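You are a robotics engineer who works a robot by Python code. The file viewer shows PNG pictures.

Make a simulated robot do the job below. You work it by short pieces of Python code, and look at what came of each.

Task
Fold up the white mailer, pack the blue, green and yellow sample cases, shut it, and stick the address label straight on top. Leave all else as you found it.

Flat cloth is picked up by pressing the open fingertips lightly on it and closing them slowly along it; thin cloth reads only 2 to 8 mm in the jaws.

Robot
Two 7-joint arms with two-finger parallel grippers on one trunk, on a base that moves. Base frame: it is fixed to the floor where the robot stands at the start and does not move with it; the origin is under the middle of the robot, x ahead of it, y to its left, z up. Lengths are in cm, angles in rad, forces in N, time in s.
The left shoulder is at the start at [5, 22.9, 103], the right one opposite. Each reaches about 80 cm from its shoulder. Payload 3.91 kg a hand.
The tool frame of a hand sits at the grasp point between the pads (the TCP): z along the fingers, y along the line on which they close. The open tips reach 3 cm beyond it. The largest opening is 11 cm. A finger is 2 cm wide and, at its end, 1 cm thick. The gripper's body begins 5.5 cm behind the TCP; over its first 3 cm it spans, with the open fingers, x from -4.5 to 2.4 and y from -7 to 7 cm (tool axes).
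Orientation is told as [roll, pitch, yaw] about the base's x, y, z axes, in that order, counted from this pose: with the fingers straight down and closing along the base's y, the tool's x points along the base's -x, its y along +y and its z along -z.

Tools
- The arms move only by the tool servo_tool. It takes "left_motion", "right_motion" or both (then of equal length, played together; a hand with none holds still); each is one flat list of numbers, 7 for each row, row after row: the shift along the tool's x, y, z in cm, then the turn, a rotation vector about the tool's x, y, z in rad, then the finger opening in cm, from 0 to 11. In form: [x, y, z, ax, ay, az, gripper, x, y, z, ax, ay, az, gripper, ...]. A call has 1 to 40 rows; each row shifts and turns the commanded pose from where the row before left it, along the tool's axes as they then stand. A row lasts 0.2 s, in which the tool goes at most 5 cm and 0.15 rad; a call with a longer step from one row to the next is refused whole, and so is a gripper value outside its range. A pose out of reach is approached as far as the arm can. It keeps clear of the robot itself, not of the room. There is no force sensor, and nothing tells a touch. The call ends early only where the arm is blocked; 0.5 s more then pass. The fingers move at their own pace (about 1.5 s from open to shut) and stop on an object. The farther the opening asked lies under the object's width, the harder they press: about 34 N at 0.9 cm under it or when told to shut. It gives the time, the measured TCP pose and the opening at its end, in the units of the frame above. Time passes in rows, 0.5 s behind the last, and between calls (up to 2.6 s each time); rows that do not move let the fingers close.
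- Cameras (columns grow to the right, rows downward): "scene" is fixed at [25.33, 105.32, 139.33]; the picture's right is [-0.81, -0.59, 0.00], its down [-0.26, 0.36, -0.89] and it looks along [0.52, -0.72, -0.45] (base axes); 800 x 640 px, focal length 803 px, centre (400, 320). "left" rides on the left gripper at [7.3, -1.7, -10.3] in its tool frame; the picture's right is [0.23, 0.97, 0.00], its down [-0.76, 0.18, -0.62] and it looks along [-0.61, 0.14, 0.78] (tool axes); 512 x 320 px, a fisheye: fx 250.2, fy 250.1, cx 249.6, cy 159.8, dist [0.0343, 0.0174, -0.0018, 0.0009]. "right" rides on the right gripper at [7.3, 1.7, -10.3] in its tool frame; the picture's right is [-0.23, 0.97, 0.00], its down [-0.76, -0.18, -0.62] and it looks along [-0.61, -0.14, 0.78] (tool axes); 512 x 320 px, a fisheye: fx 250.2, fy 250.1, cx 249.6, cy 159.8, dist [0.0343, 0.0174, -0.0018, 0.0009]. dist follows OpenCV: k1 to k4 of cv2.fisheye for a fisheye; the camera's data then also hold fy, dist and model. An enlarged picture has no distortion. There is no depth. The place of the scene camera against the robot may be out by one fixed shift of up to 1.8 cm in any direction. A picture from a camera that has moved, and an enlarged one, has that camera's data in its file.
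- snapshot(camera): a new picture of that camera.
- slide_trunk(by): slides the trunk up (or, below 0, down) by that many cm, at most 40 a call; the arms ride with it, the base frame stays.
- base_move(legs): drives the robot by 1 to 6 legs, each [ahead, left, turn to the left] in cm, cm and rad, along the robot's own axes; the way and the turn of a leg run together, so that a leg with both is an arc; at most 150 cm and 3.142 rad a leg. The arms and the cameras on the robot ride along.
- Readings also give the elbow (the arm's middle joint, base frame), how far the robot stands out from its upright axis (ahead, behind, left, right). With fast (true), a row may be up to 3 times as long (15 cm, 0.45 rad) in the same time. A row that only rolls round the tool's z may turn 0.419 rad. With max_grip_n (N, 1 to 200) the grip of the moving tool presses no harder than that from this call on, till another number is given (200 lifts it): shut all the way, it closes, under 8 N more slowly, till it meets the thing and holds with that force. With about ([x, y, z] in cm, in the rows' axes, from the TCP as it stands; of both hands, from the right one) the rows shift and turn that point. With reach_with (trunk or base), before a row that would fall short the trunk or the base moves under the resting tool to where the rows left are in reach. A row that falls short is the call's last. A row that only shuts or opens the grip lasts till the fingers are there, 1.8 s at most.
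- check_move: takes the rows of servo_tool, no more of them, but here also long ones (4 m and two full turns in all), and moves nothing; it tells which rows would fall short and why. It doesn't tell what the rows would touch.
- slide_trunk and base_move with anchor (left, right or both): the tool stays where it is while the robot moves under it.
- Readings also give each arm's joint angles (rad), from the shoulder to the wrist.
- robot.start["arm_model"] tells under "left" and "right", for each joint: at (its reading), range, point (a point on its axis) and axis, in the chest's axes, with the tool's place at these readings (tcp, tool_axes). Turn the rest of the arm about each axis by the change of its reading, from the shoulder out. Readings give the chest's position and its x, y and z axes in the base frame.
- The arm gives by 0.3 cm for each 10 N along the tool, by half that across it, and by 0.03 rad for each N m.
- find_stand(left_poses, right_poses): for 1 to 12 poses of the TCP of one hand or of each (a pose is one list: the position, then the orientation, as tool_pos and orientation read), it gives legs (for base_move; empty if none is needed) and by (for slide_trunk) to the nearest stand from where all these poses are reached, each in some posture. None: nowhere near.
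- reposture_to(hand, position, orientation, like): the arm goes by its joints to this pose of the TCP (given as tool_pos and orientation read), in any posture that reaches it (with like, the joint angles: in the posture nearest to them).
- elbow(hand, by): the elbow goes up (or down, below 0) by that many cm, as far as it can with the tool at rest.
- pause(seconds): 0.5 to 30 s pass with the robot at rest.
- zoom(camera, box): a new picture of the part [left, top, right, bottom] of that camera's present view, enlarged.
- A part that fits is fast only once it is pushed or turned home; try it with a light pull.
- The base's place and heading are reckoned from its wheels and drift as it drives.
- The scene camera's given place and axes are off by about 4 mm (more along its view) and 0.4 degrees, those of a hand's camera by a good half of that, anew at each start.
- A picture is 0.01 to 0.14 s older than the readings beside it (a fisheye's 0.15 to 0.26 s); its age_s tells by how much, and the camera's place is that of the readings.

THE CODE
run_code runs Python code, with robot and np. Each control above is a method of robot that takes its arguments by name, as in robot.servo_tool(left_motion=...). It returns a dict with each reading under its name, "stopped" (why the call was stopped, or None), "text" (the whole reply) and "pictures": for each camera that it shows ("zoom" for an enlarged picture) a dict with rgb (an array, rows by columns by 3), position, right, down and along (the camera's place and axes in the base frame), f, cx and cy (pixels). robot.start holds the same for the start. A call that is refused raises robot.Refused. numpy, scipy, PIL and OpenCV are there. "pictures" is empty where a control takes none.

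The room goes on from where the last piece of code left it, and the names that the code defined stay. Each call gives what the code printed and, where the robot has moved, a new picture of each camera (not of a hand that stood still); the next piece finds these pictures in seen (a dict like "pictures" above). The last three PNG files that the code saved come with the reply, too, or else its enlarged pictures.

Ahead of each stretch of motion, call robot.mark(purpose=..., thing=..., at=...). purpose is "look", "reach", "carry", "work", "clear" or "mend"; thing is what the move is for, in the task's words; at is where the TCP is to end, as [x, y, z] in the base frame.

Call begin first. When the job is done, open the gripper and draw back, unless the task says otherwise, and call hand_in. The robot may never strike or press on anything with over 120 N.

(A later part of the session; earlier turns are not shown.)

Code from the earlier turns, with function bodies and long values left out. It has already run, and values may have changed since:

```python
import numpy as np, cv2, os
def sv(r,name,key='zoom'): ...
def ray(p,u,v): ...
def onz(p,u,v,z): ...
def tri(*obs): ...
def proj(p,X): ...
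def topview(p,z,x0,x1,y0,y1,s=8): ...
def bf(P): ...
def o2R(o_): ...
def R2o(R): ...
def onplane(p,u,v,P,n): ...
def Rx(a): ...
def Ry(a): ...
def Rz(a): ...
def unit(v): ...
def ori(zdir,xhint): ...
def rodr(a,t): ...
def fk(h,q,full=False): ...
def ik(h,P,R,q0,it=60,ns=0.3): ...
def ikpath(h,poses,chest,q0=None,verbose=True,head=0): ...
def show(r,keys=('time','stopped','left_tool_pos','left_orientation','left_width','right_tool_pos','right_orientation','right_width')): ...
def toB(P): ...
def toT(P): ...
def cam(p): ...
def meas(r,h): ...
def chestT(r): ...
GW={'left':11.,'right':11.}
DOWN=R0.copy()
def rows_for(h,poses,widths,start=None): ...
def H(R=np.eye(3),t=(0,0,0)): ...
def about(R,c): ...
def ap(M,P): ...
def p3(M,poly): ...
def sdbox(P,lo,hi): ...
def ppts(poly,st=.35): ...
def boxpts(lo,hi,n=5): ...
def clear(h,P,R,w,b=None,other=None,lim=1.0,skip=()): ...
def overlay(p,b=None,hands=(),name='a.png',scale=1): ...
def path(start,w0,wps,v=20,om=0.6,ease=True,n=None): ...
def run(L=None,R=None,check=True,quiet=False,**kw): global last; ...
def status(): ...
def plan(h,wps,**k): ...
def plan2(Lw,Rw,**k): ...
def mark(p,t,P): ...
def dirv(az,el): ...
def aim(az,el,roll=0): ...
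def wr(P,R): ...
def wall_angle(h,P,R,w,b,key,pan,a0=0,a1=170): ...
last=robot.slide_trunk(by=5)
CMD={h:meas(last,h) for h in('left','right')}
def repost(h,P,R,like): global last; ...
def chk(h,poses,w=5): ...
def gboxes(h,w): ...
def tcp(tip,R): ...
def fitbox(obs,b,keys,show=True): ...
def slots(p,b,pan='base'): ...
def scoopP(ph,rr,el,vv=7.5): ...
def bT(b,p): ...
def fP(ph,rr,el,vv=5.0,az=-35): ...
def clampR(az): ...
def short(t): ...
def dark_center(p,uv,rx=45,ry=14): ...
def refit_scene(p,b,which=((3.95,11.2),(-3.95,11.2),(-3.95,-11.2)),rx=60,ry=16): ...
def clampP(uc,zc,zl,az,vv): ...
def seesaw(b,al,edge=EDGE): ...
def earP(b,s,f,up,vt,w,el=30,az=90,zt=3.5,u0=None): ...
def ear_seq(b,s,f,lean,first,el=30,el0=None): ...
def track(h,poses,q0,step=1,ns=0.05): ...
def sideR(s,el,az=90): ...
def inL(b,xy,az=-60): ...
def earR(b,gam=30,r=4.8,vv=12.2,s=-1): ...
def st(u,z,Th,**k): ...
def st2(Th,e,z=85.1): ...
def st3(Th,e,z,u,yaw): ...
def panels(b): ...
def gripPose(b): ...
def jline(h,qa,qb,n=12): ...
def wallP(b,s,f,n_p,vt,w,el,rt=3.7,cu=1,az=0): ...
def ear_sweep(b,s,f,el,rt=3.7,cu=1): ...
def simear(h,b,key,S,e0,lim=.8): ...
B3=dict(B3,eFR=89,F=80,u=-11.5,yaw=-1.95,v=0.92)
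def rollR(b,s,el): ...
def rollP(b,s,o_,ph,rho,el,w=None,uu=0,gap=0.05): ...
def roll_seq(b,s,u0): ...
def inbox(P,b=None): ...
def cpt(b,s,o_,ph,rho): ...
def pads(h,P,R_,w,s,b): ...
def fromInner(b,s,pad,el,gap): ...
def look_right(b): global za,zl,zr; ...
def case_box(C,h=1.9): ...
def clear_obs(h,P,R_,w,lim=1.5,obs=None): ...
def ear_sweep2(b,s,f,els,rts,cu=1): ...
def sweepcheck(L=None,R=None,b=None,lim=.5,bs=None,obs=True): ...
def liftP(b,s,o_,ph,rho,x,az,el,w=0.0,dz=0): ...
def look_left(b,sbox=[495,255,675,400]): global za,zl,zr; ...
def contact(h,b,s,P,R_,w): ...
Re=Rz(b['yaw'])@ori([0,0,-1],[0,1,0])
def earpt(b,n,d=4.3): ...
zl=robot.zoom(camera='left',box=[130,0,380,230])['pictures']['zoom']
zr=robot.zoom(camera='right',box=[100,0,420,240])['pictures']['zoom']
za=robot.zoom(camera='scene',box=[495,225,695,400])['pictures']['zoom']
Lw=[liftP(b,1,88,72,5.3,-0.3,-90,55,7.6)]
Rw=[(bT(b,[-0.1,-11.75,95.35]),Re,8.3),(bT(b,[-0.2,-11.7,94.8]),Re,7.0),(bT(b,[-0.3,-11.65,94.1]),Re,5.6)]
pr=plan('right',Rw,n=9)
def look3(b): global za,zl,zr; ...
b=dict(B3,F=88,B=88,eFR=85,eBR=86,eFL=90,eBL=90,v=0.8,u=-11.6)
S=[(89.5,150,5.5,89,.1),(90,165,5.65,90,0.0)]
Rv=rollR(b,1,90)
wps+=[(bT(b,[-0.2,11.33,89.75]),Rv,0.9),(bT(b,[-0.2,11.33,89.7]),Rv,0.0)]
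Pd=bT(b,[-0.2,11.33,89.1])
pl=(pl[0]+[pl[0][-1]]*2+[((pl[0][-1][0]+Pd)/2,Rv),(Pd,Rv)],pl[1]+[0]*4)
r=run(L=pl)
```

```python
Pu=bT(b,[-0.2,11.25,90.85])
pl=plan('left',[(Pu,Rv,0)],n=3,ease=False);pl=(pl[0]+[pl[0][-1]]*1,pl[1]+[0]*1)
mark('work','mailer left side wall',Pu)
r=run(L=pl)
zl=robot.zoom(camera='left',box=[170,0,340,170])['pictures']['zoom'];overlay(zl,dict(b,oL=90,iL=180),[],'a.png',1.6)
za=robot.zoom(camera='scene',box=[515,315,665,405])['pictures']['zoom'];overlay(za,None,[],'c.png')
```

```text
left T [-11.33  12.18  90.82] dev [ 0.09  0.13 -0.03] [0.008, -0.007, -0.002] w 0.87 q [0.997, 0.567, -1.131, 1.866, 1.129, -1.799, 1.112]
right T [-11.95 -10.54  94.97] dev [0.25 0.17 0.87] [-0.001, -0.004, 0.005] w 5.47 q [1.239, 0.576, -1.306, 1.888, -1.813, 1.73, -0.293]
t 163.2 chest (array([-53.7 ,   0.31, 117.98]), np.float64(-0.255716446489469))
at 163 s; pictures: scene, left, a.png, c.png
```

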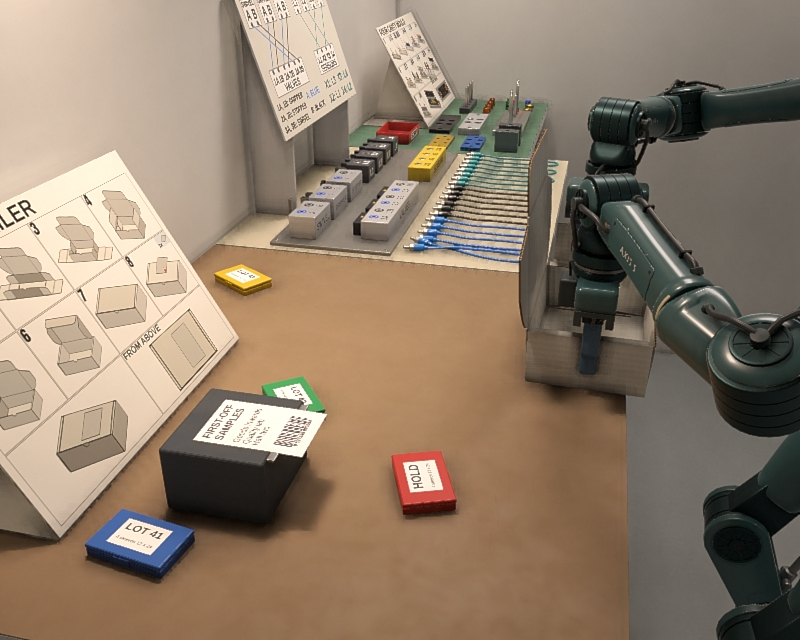

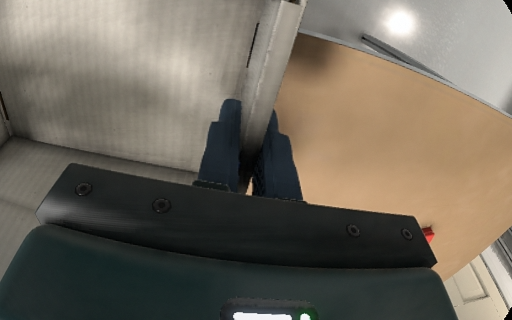

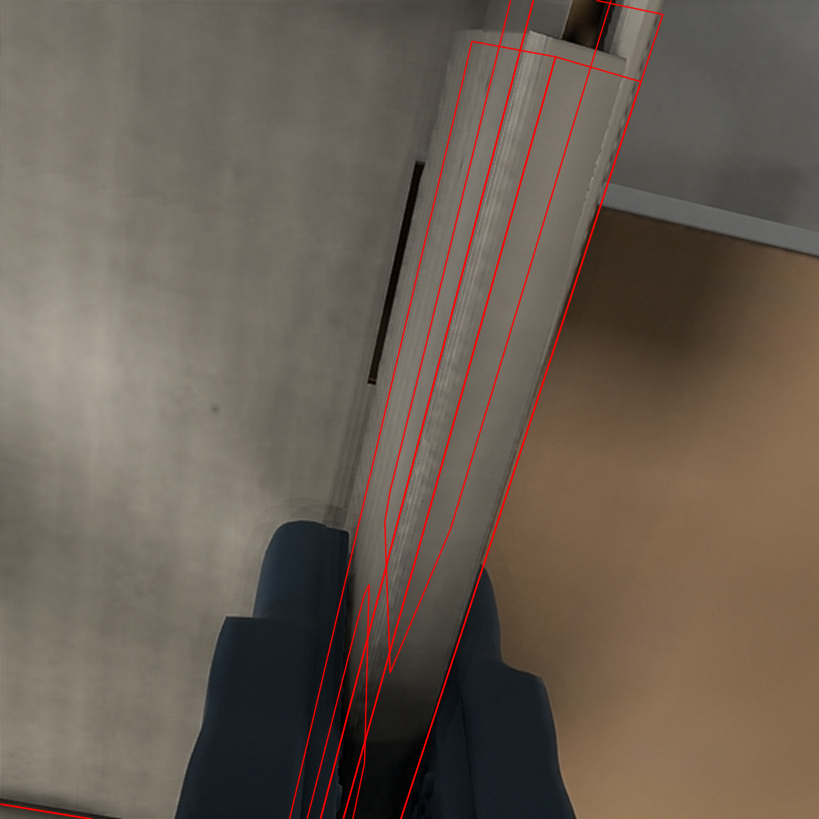

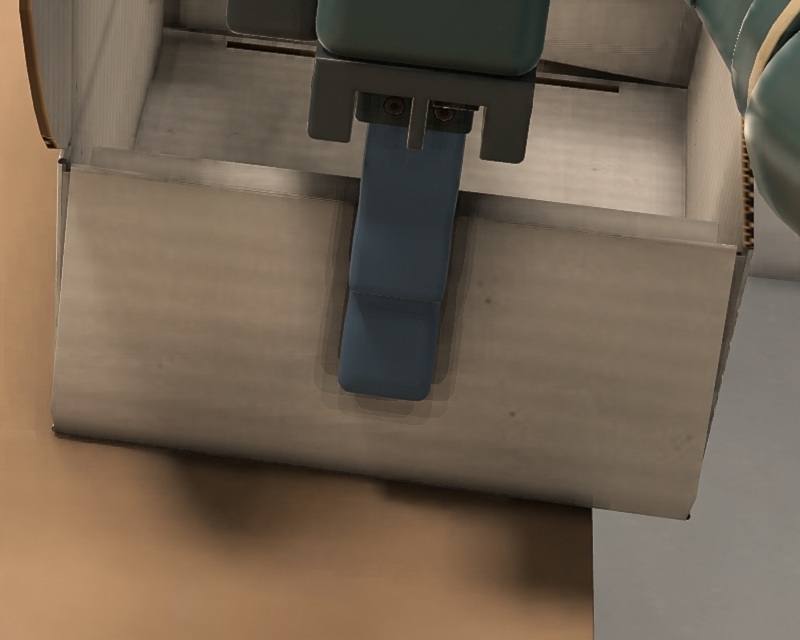

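```python
zl=robot.zoom(camera='left',box=[225,0,305,80])['pictures']['zoom'];overlay(zl,None,[],'a.png',1.6)
za=robot.zoom(camera='scene',box=[630,345,665,373])['pictures']['zoom'];overlay(za,None,[],'c.png')
zb=robot.zoom(camera='scene',box=[518,330,553,358])['pictures']['zoom'];overlay(zb,None,[],'b.png')
```

```text
at 163 s; pictures: a.png, c.png, b.png
```

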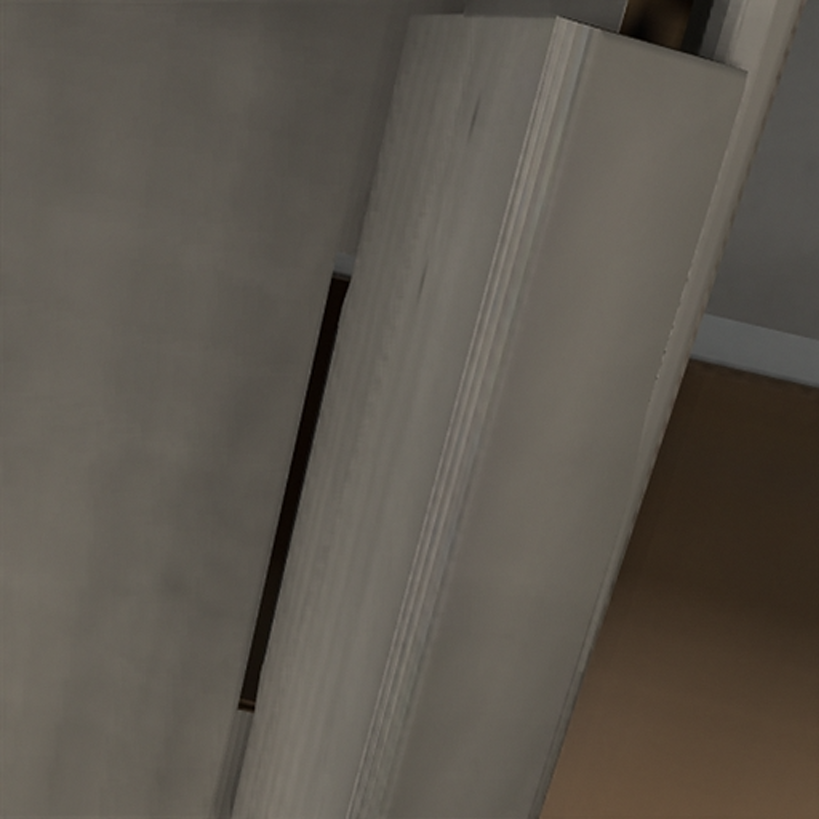

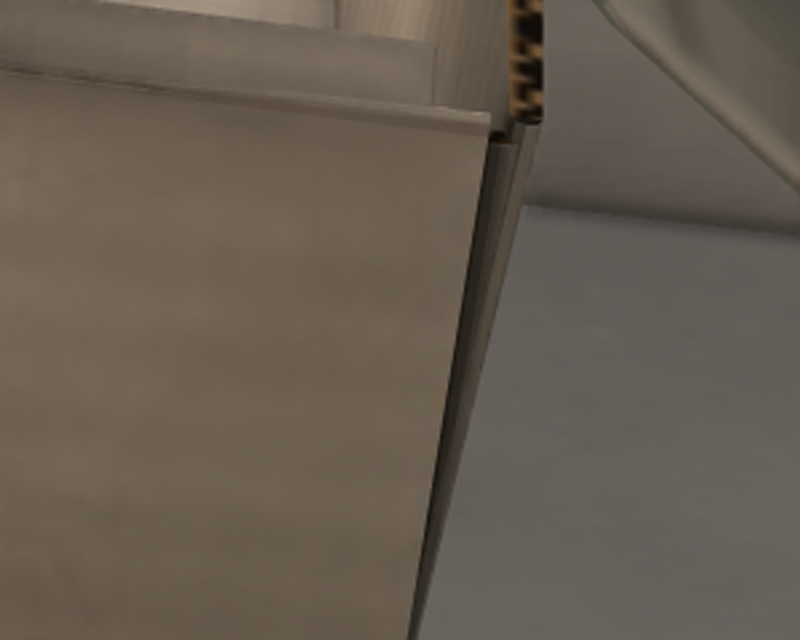

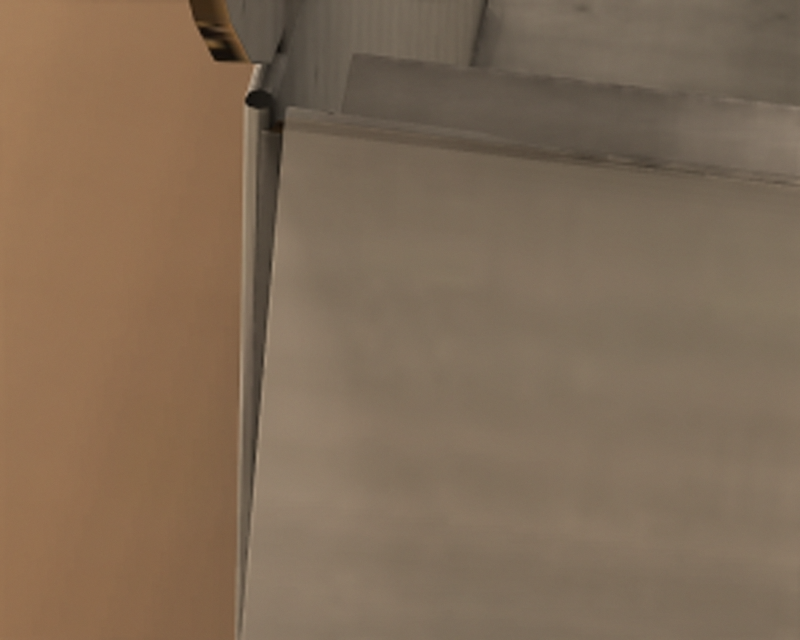

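```python
Pd=bT(b,[-0.2,11.3,89.85]);Pu=bT(b,[-0.2,11.3,90.7])
mark('work','mailer left side wall',Pd)
pl=plan('left',[(Pd,Rv,0)],n=3,ease=False);pl=(pl[0]+[pl[0][-1]],pl[1]+[0])
p2=path((Pd,Rv),0,[(Pu,Rv,2.2)],n=3,ease=False)
r=run(L=pl);print([l for l in r['text'].split('\n') if 'click' in l.lower() or 'hear' in l.lower()])
r=run(L=p2)
zl=robot.zoom(camera='left',box=[170,0,340,170])['pictures']['zoom'];overlay(zl,None,[],'a.png',1.6)
za=robot.zoom(camera='scene',box=[515,315,665,405])['pictures']['zoom'];overlay(za,None,[],'c.png')
```

```text
left T [-11.32  12.19  90.79] dev [0.09 0.09 0.94] [0.005, -0.005, -0.002] w 0.87 q [1.009, 0.572, -1.15, 1.861, 1.138, -1.784, 1.112]
right T [-11.96 -10.55  94.97] dev [0.23 0.17 0.87] [0.002, -0.005, 0.005] w 5.47 q [1.237, 0.576, -1.307, 1.885, -1.817, 1.724, -0.295]
t 164.1 chest (array([-53.84,   0.28, 118.04]), np.float64(-0.255716446489469))
[]
left T [-11.29  12.04  90.64] dev [ 0.13 -0.06 -0.06] [-0.001, 0.003, -0.001] w 2.23 q [1.005, 0.571, -1.148, 1.859, 1.143, -1.78, 1.112]
right T [-11.96 -10.55  94.96] dev [0.23 0.17 0.86] [0.001, -0.003, 0.005] w 5.47 q [1.237, 0.576, -1.307, 1.888, -1.815, 1.728, -0.291]
t 165.3 chest (array([-53.73,   0.24, 118.01]), np.float64(-0.255716446489469))
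at 165 s; pictures: scene, left, a.png, c.png
```

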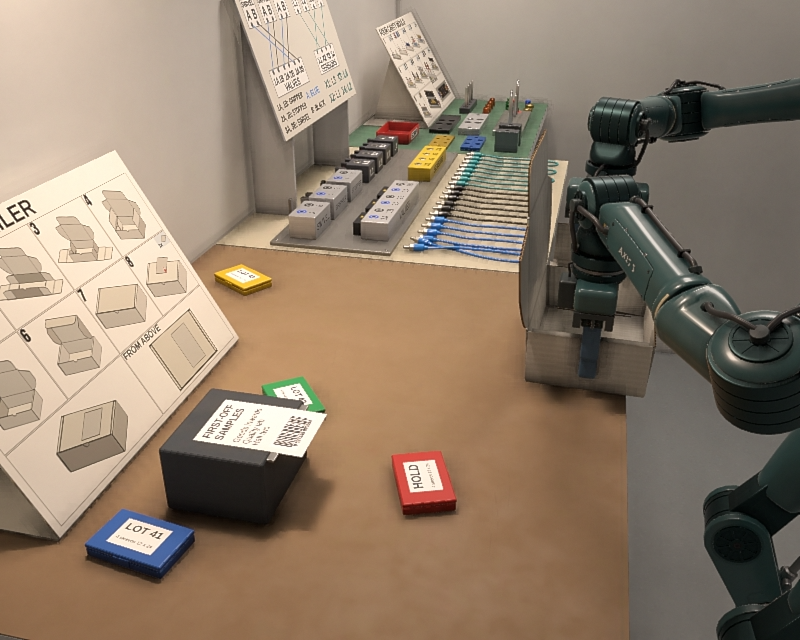

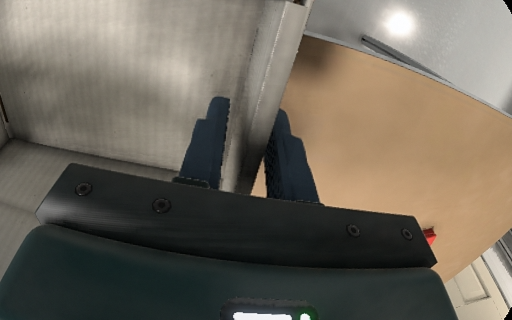

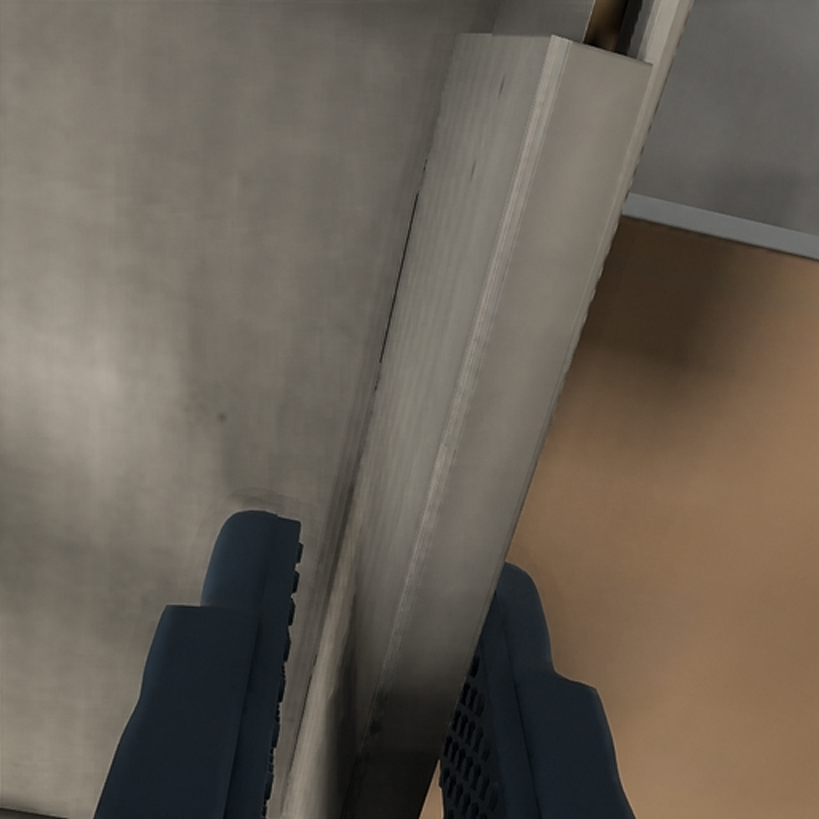

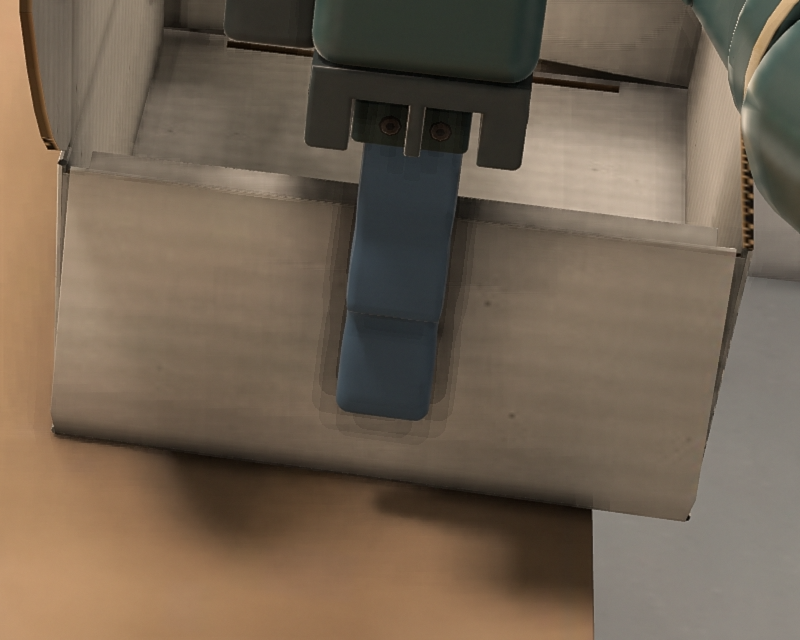

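```python
B3.update(oL=89,iL=180,eFL=90,eBL=90,F=83,B=83,eFR=85,eBR=86,u=-11.6,v=0.82,oR=47,iR=36)
b=dict(B3)
Rh=Rz(b['yaw'])@DOWN
PhL=bT(b,[1.0,3.0,87.65])
Lw=[(bT(b,[-0.2,11.3,96.3]),Rv,2.6),(bT(b,[0.5,7,97.2]),Rh,4.5),(bT(b,[1.0,3.2,94]),Rh,6),(PhL,Rh,6)]
Rpre=liftP(b,-1,41,33,5.9,-0.2,-90,52,2.5)
Rw=[(bT(b,[-0.1,-11.7,97.5]),Re,6.5),(bT(b,[-0.2,-13,102.8]),Rz(b['yaw'])@ori([0,0,-1],[-1,1.2,0]),4),(bT(b,[-0.2,-21,103.6]),Rz(b['yaw'])@ori(dirv(90,68),[-1,0.15,0]),2.5),Rpre]
pl,pr=plan2(Lw,Rw,v=16,om=0.65);print(len(pl[0]),np.round(Rpre[0],1))
sweepcheck(pl,pr,b,lim=.6)
qq=track('right',pr[0],np.array(last['right_joint angles']),4)
```

```text
18 [-12.6 -22.1  97.2]
0 left [-11.4  12.1  91.4] [(0.48, 'fin+', 'oL'), (0.48, 'fin+', 'rL'), (0.5, 'tip+', 'oL')]
0 right [-12.2 -10.8  95.3] [(0.05, 'tip+', 'eBR'), (0.05, 'tip-', 'eFR')]
1 left [-11.4  12.1  92.7] [(0.52, 'tip+', 'oL'), (0.52, 'tip+', 'rL'), (0.56, 'fin+', 'oL'), (0.56, 'fin+', 'rL')]
2 left [-11.4  12.1  94.3] [(0.57, 'tip+', 'oL'), (0.57, 'tip+', 'rL')]
16 left [-10.5   3.8  88.2] [(-0.1, 'tip+', 'base'), (-0.1, 'tip-', 'base'), (0.2, 'tip+', 'TABLE'), (0.2, 'tip-', 'TABLE')]
17 left [-10.5   3.8  87.7] [(-0.65, 'tip+', 'base'), (-0.6, 'tip-', 'base'), (-0.35, 'tip+', 'TABLE'), (-0.35, 'tip-', 'TABLE')]
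0 [ 1.27  0.59 -1.33  1.9  -1.79  1.71 -0.28] 0.00 0.00 [ 30.75 -38.56  -7.53]
4 [ 1.48  0.62 -1.39  1.91 -1.6   1.72 -0.62] 0.00 0.00 [ 31.29 -39.33  -2.01]
8 [ 1.57  0.72 -1.44  1.96 -1.52  1.62 -1.13] 0.00 0.00 [ 29.57 -41.9    0.25]
12 [ 1.51  1.01 -1.37  2.02 -1.41  1.45 -1.79] 0.00 0.00 [ 23.21 -48.06  -0.71]
16 [ 1.25  1.22 -1.33  1.95 -1.21  1.14 -2.48] 0.00 0.00 [ 17.05 -51.32  -3.47]
17 [ 1.21  1.23 -1.33  1.93 -1.18  1.11 -2.56] 0.00 0.00 [ 16.62 -51.44  -3.92]
at 165 s; pictures: none, as the robot has not moved
```

```python
mark('reach','mailer right side wall',Rpre[0])
run(L=pl,R=pr)
def look_right2(b):
    global zl,zr,za
    zl=robot.zoom(camera='left',box=[0,0,180,240])['pictures']['zoom'];overlay(zl,b,[],'a.png',1.5)
    zr=robot.zoom(camera='right',box=[130,0,400,230])['pictures']['zoom'];overlay(zr,b,[],'b.png',1.6)
    za=robot.zoom(camera='scene',box=[495,225,695,405])['pictures']['zoom'];overlay(za,b,[],'c.png')
look_right2(b)
```

```text
left T [-10.28   3.85  88.38] dev [0.22 0.07 0.73] [-0.0, -0.001, 0.002] w 5.93 q [1.178, 0.358, -1.426, 1.658, 1.206, -1.604, 1.239]
right T [-12.5  -22.06  97.31] dev [0.08 0.02 0.12] [-0.002, 0.0, 0.003] w 2.49 q [0.991, 1.19, -1.066, 1.929, -1.251, 1.192, -2.527]
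t 169.4 chest (array([-53.77,   0.24, 118.06]), np.float64(-0.255716446489469))
at 169 s; pictures: scene, right, left, a.png, b.png, c.png
```

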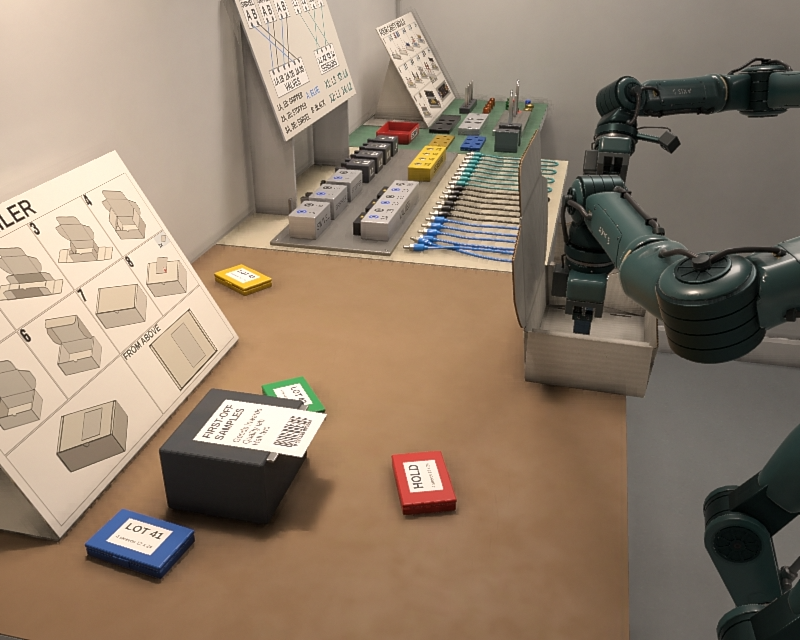

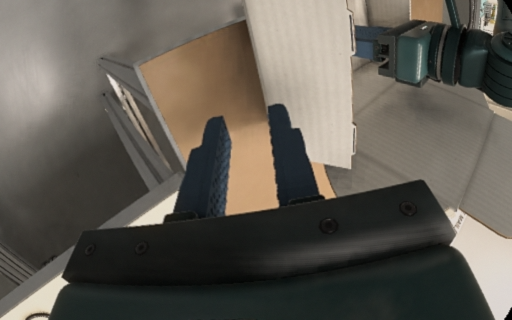

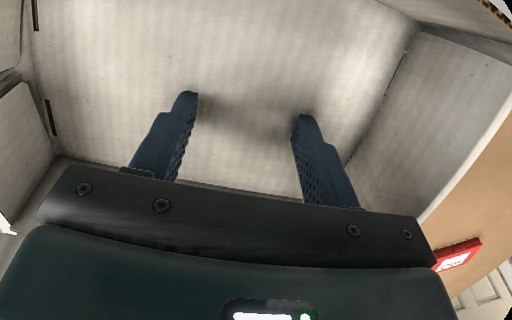

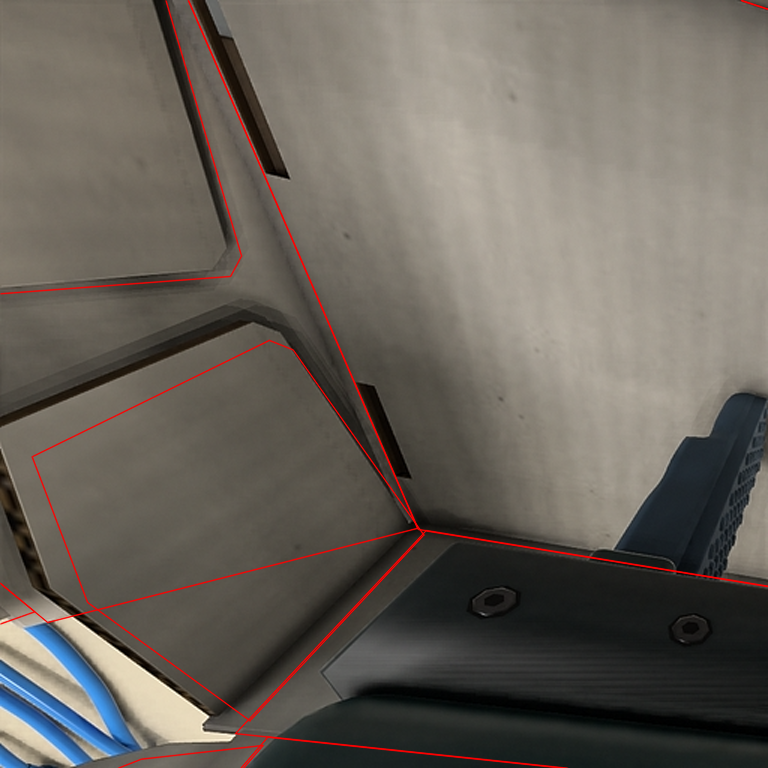

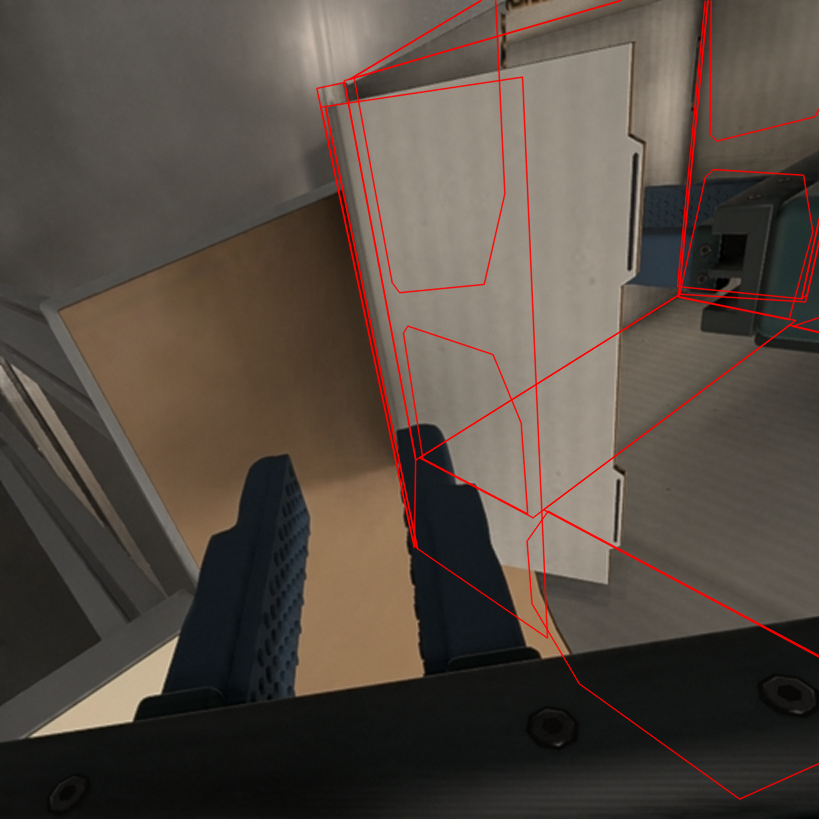

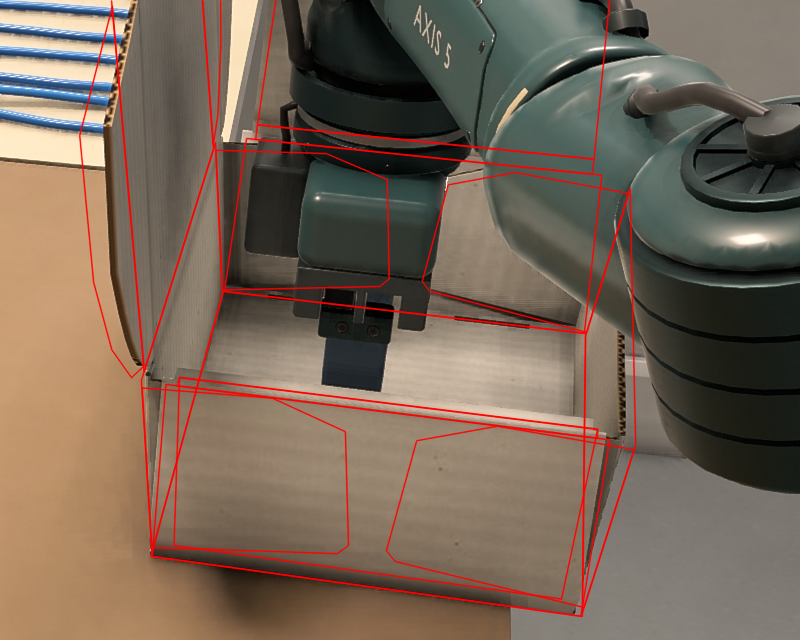

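```python
cr=cam(zr);k=1.6
obs=[(cr,'iR',(-6.9,-26.5,-.15),632/k,44/k),(cr,'iR',(6.9,-26.5,-.15),608/k,582/k),(cr,'iR',(-7.2,-19.5,-.15),345/k,102/k)]
f=fitbox(obs,dict(b,iR=50),['oR','iR'])
B3.update(F=86.5,B=86.5,oR=f['oR'],iR=f['iR']);b=dict(B3)
S=[(f['oR']+1,f['iR'],5.7,52,3.0),(68,f['iR']+2,5.7,50,4.5),(84,60,5.6,52,6.5)]
wps=[rollP(b,-1,o_,ph,rho,el,w,-0.2) for o_,ph,rho,el,w in S]
S2=[(88,76,5.5,56,1.3),(88.5,94,5.4,62,1.0),(89,113,5.35,71,.5),(89,132,5.4,82,.3)]
wps+=[rollP(b,-1,o_,ph,rho,el,None,-0.2,gap) for o_,ph,rho,el,gap in S2]
for (o_,ph,*_),(P,R_,w) in zip(S+S2,wps): print(np.round(P,1),round(w,2),[np.round(inbox(x,b),2) for x in pads('right',P,R_,w,-1,b)[:2]],clear('right',P,R_,w,dict(b,oR=o_,iR=ph),other=('left',*CMD['left'],GW['left']),lim=0.3))
for ph in (60,75,90,110): print(ph,clear('left',*meas(last,'left'),6,dict(b,oR=90,iR=ph),lim=1.5,skip=('base',)))
pr=plan('right',wps,v=6,om=.35);print(len(pr[0]),short(chk('right',pr[0])))
```

```text
{'oR': 49.74, 'iR': 56.94} res [0.09 0.11 0.13]
[-12.4 -17.6  98. ] 3.0 [array([ -0.2 , -15.44,  11.46]), array([ -0.2 , -17.8 ,   9.61])] [(0.07, 'tip+', 'iR')]
[-12.3 -14.3  97.7] 4.5 [array([ -0.2 , -11.45,  11.7 ]), array([ -0.2 , -14.9 ,   8.81])] [(0.02, 'tip+', 'iR')]
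[-12.2 -11.7  96.4] 6.5 [array([-0.2 , -8.12, 10.86]), array([ -0.2 , -13.24,   6.86])] [(0.01, 'tip+', 'iR')]
[-12.2 -10.8  94.7] 7.66 [array([-0.2 , -6.75,  9.24]), array([ -0.2 , -13.1 ,   4.96])] [(0.03, 'tip+', 'iR')]
[-12.2 -10.2  93.7] 7.22 [array([-0.2 , -6.43,  7.59]), array([ -0.2, -12.8,   4.2])] [(0.01, 'tip+', 'iR')]
[-12.2  -9.6  92.9] 6.04 [array([-0.2 , -6.59,  5.85]), array([ -0.2 , -12.3 ,   3.88])] [(0.01, 'tip+', 'iR'), (0.18, 'tip-', 'eFR')]
[-12.1  -9.3  92.1] 4.87 [array([-0.2 , -7.27,  4.27]), array([ -0.2 , -12.1 ,   3.59])] [(-0.01, 'tip-', 'eFR'), (0.07, 'tip+', 'iR'), (0.11, 'tip-', 'eBR'), (0.25, 'tip-', 'oR')]
60 [(0.38, 'tip+', 'TABLE'), (0.38, 'tip-', 'TABLE')]
75 [(0.38, 'tip+', 'TABLE'), (0.38, 'tip-', 'TABLE')]
90 [(0.38, 'tip+', 'TABLE'), (0.38, 'tip-', 'TABLE')]
110 [(0.38, 'tip+', 'TABLE'), (0.38, 'tip-', 'TABLE')]
20 ok
at 169 s; pictures: scene
```

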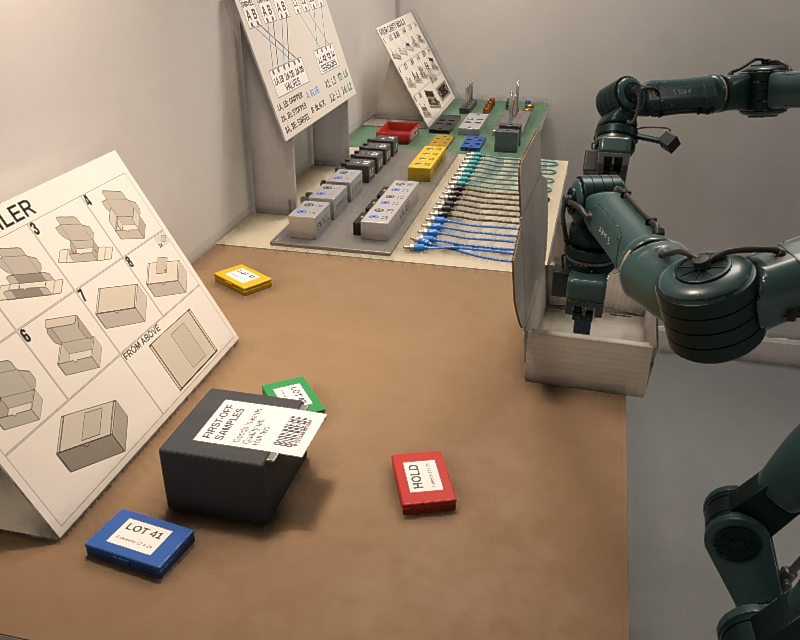

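```python
mark('work','mailer right side wall',wps[-1][0])
run(R=pr)
look_right2(dict(b,oR=89,iR=128,eFR=90,eBR=90))
```

```text
left T [-10.27   3.84  88.38] dev [0.23 0.06 0.73] [-0.0, -0.001, 0.002] w 5.93 q [1.176, 0.358, -1.426, 1.656, 1.204, -1.602, 1.239]
right T [-12.1   -9.12  92.11] dev [0.04 0.15 0.06] [0.002, 0.005, 0.002] w 4.77 q [1.23, 0.623, -1.396, 1.888, -1.794, 1.496, -1.881]
t 173.8 chest (array([-53.71,   0.24, 118.16]), np.float64(-0.255716446489469))
at 174 s; pictures: scene, right, a.png, b.png, c.png
```

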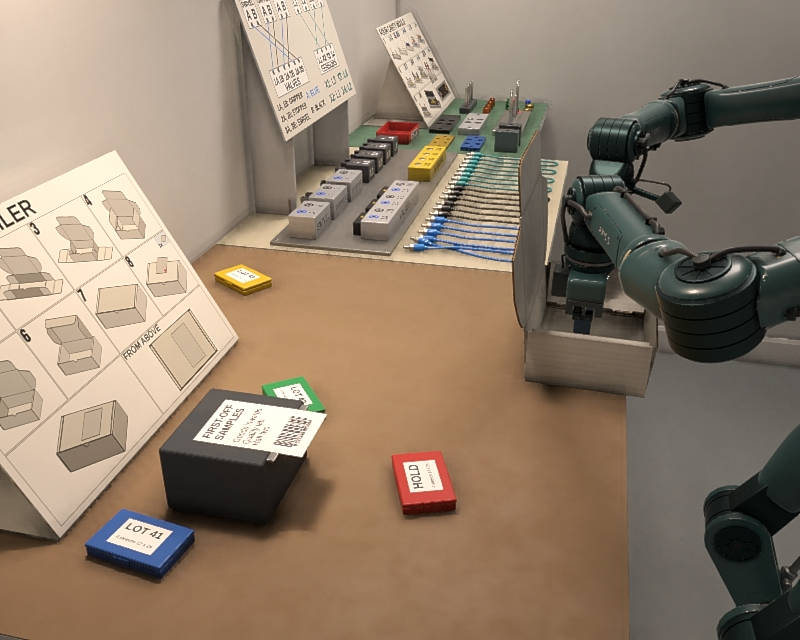

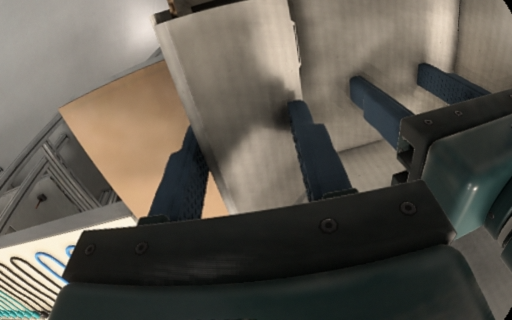

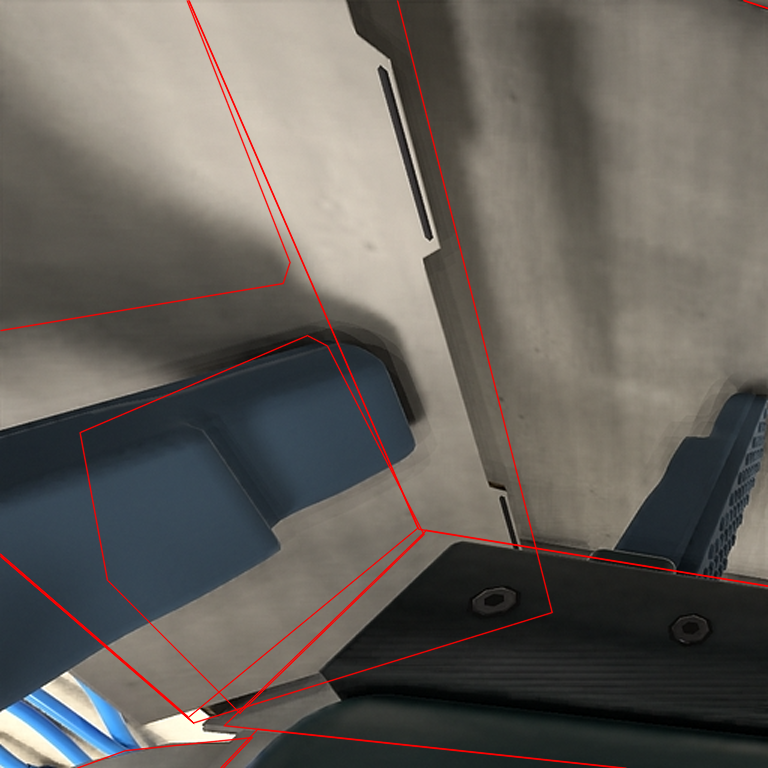

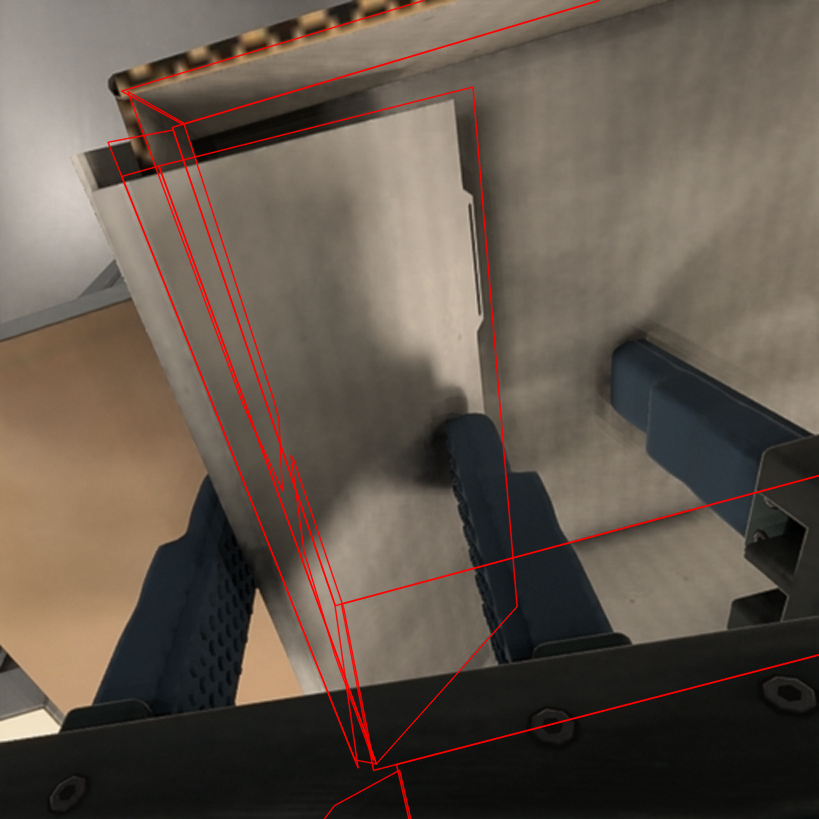

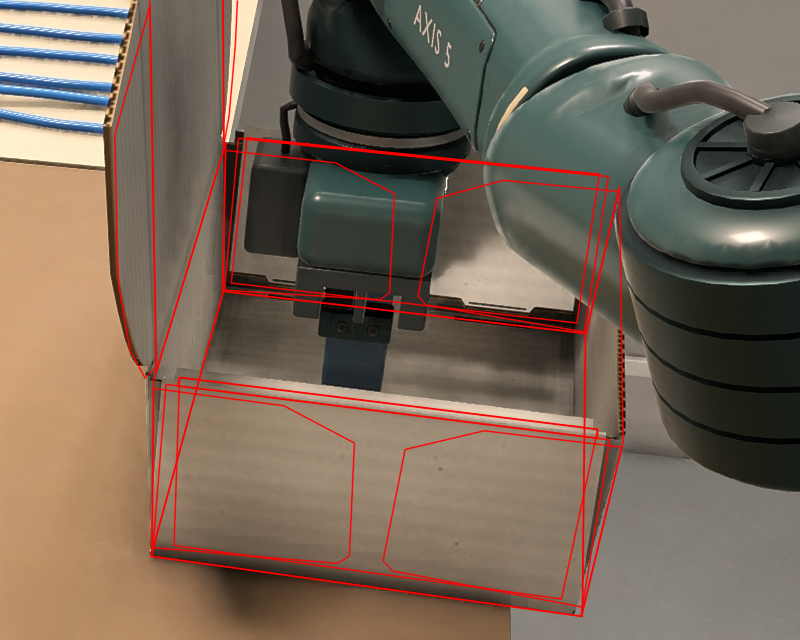

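```python
S=[(89.5,149,5.25,89,.15),(90,162,5.1,90,0.05)]
wps=[rollP(b,-1,o_,ph,rho,el,None,-0.2,gap) for o_,ph,rho,el,gap in S]
Rv=rollR(b,-1,90)
wps+=[(bT(b,[-0.2,-11.35,90.65]),Rv,0.9),(bT(b,[-0.2,-11.35,90.7]),Rv,0.0)]
for P,R_,w in wps: print(np.round(P,2),round(w,2))
pr=plan('right',wps,n=9,ease=False);pr=(pr[0]+[pr[0][-1]]*2,pr[1]+[0]*2)
mark('work','mailer right side wall',wps[-1][0])
r=run(R=pr)
look_right2(dict(b,oR=90,iR=180,eFR=90,eBR=90))
```

```text
[-12.15  -9.37  91.33] 3.59
[-12.16  -9.76  90.8 ] 2.51
[-12.19 -10.52  90.65] 0.9
[-12.19 -10.52  90.7 ] 0.0
left T [-10.27   3.84  88.38] dev [0.23 0.06 0.73] [-0.0, -0.001, 0.002] w 5.93 q [1.176, 0.356, -1.426, 1.656, 1.204, -1.602, 1.239]
right T [-12.17 -10.41  90.76] dev [0.01 0.11 0.06] [-0.002, -0.001, -0.001] w 0.83 q [1.253, 0.583, -1.463, 1.862, -1.843, 1.583, -1.848]
t 176.5 chest (array([-53.7 ,   0.25, 118.16]), np.float64(-0.255716446489469))
at 177 s; pictures: scene, right, a.png, b.png, c.png
```

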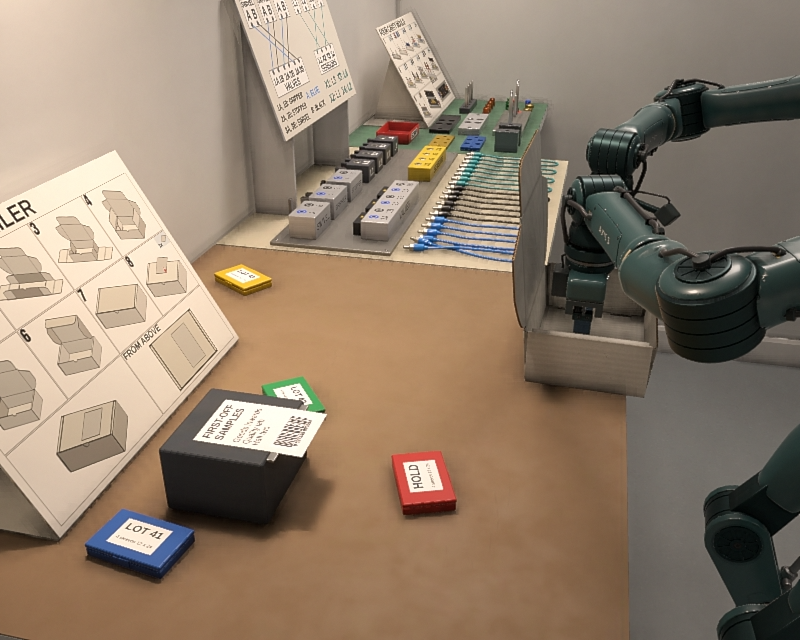

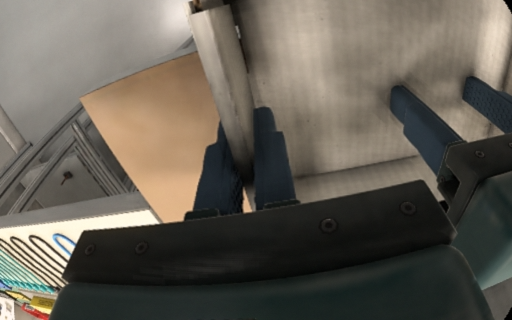

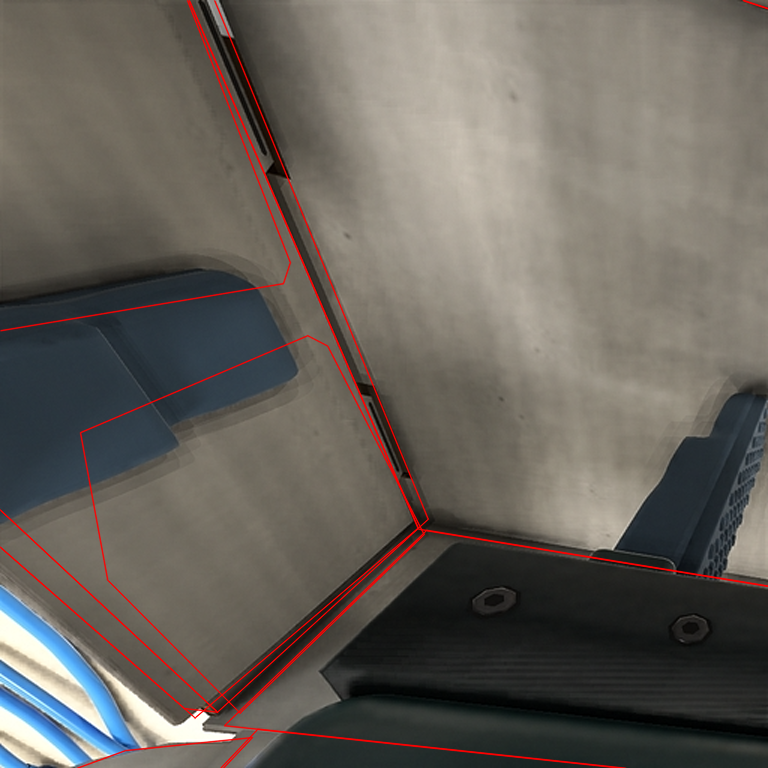

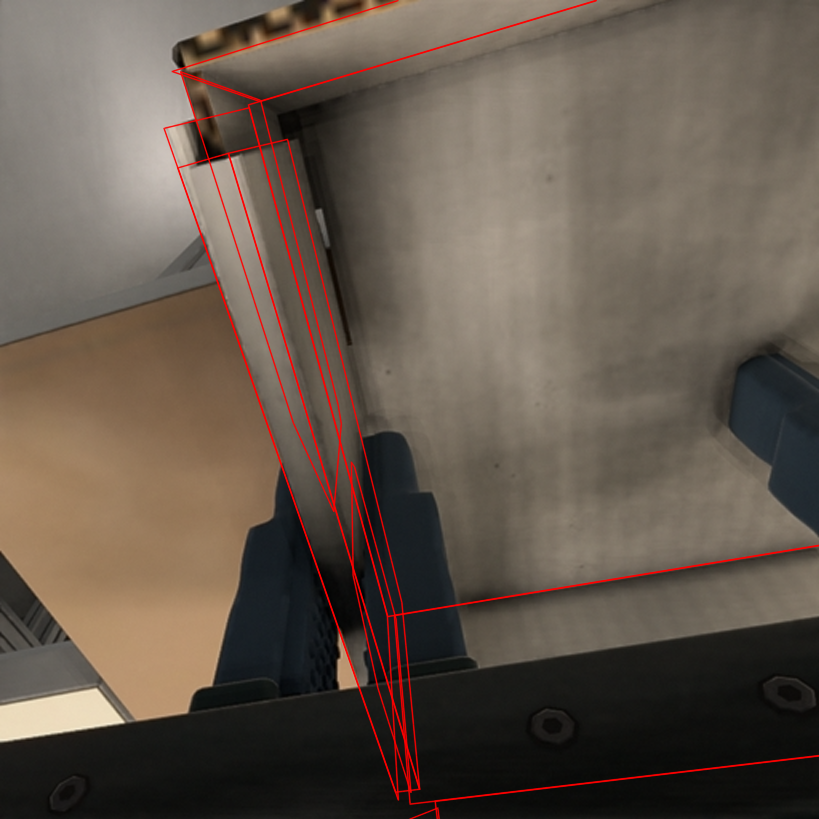

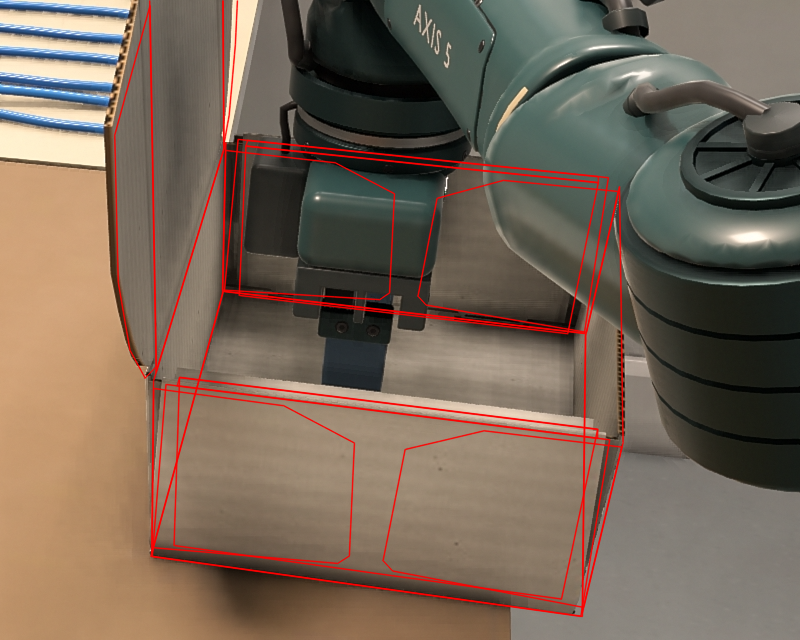

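```python
z1=robot.zoom(camera='left',box=[10,0,90,150])['pictures']['zoom'];overlay(z1,None,[],'a.png',1.8)
z2=robot.zoom(camera='left',box=[320,30,440,190])['pictures']['zoom'];overlay(z2,None,[],'b.png',1.8)
z3=robot.zoom(camera='scene',box=[598,290,644,316])['pictures']['zoom'];overlay(z3,None,[],'c.png')
```

```text
at 177 s; pictures: a.png, b.png, c.png
```

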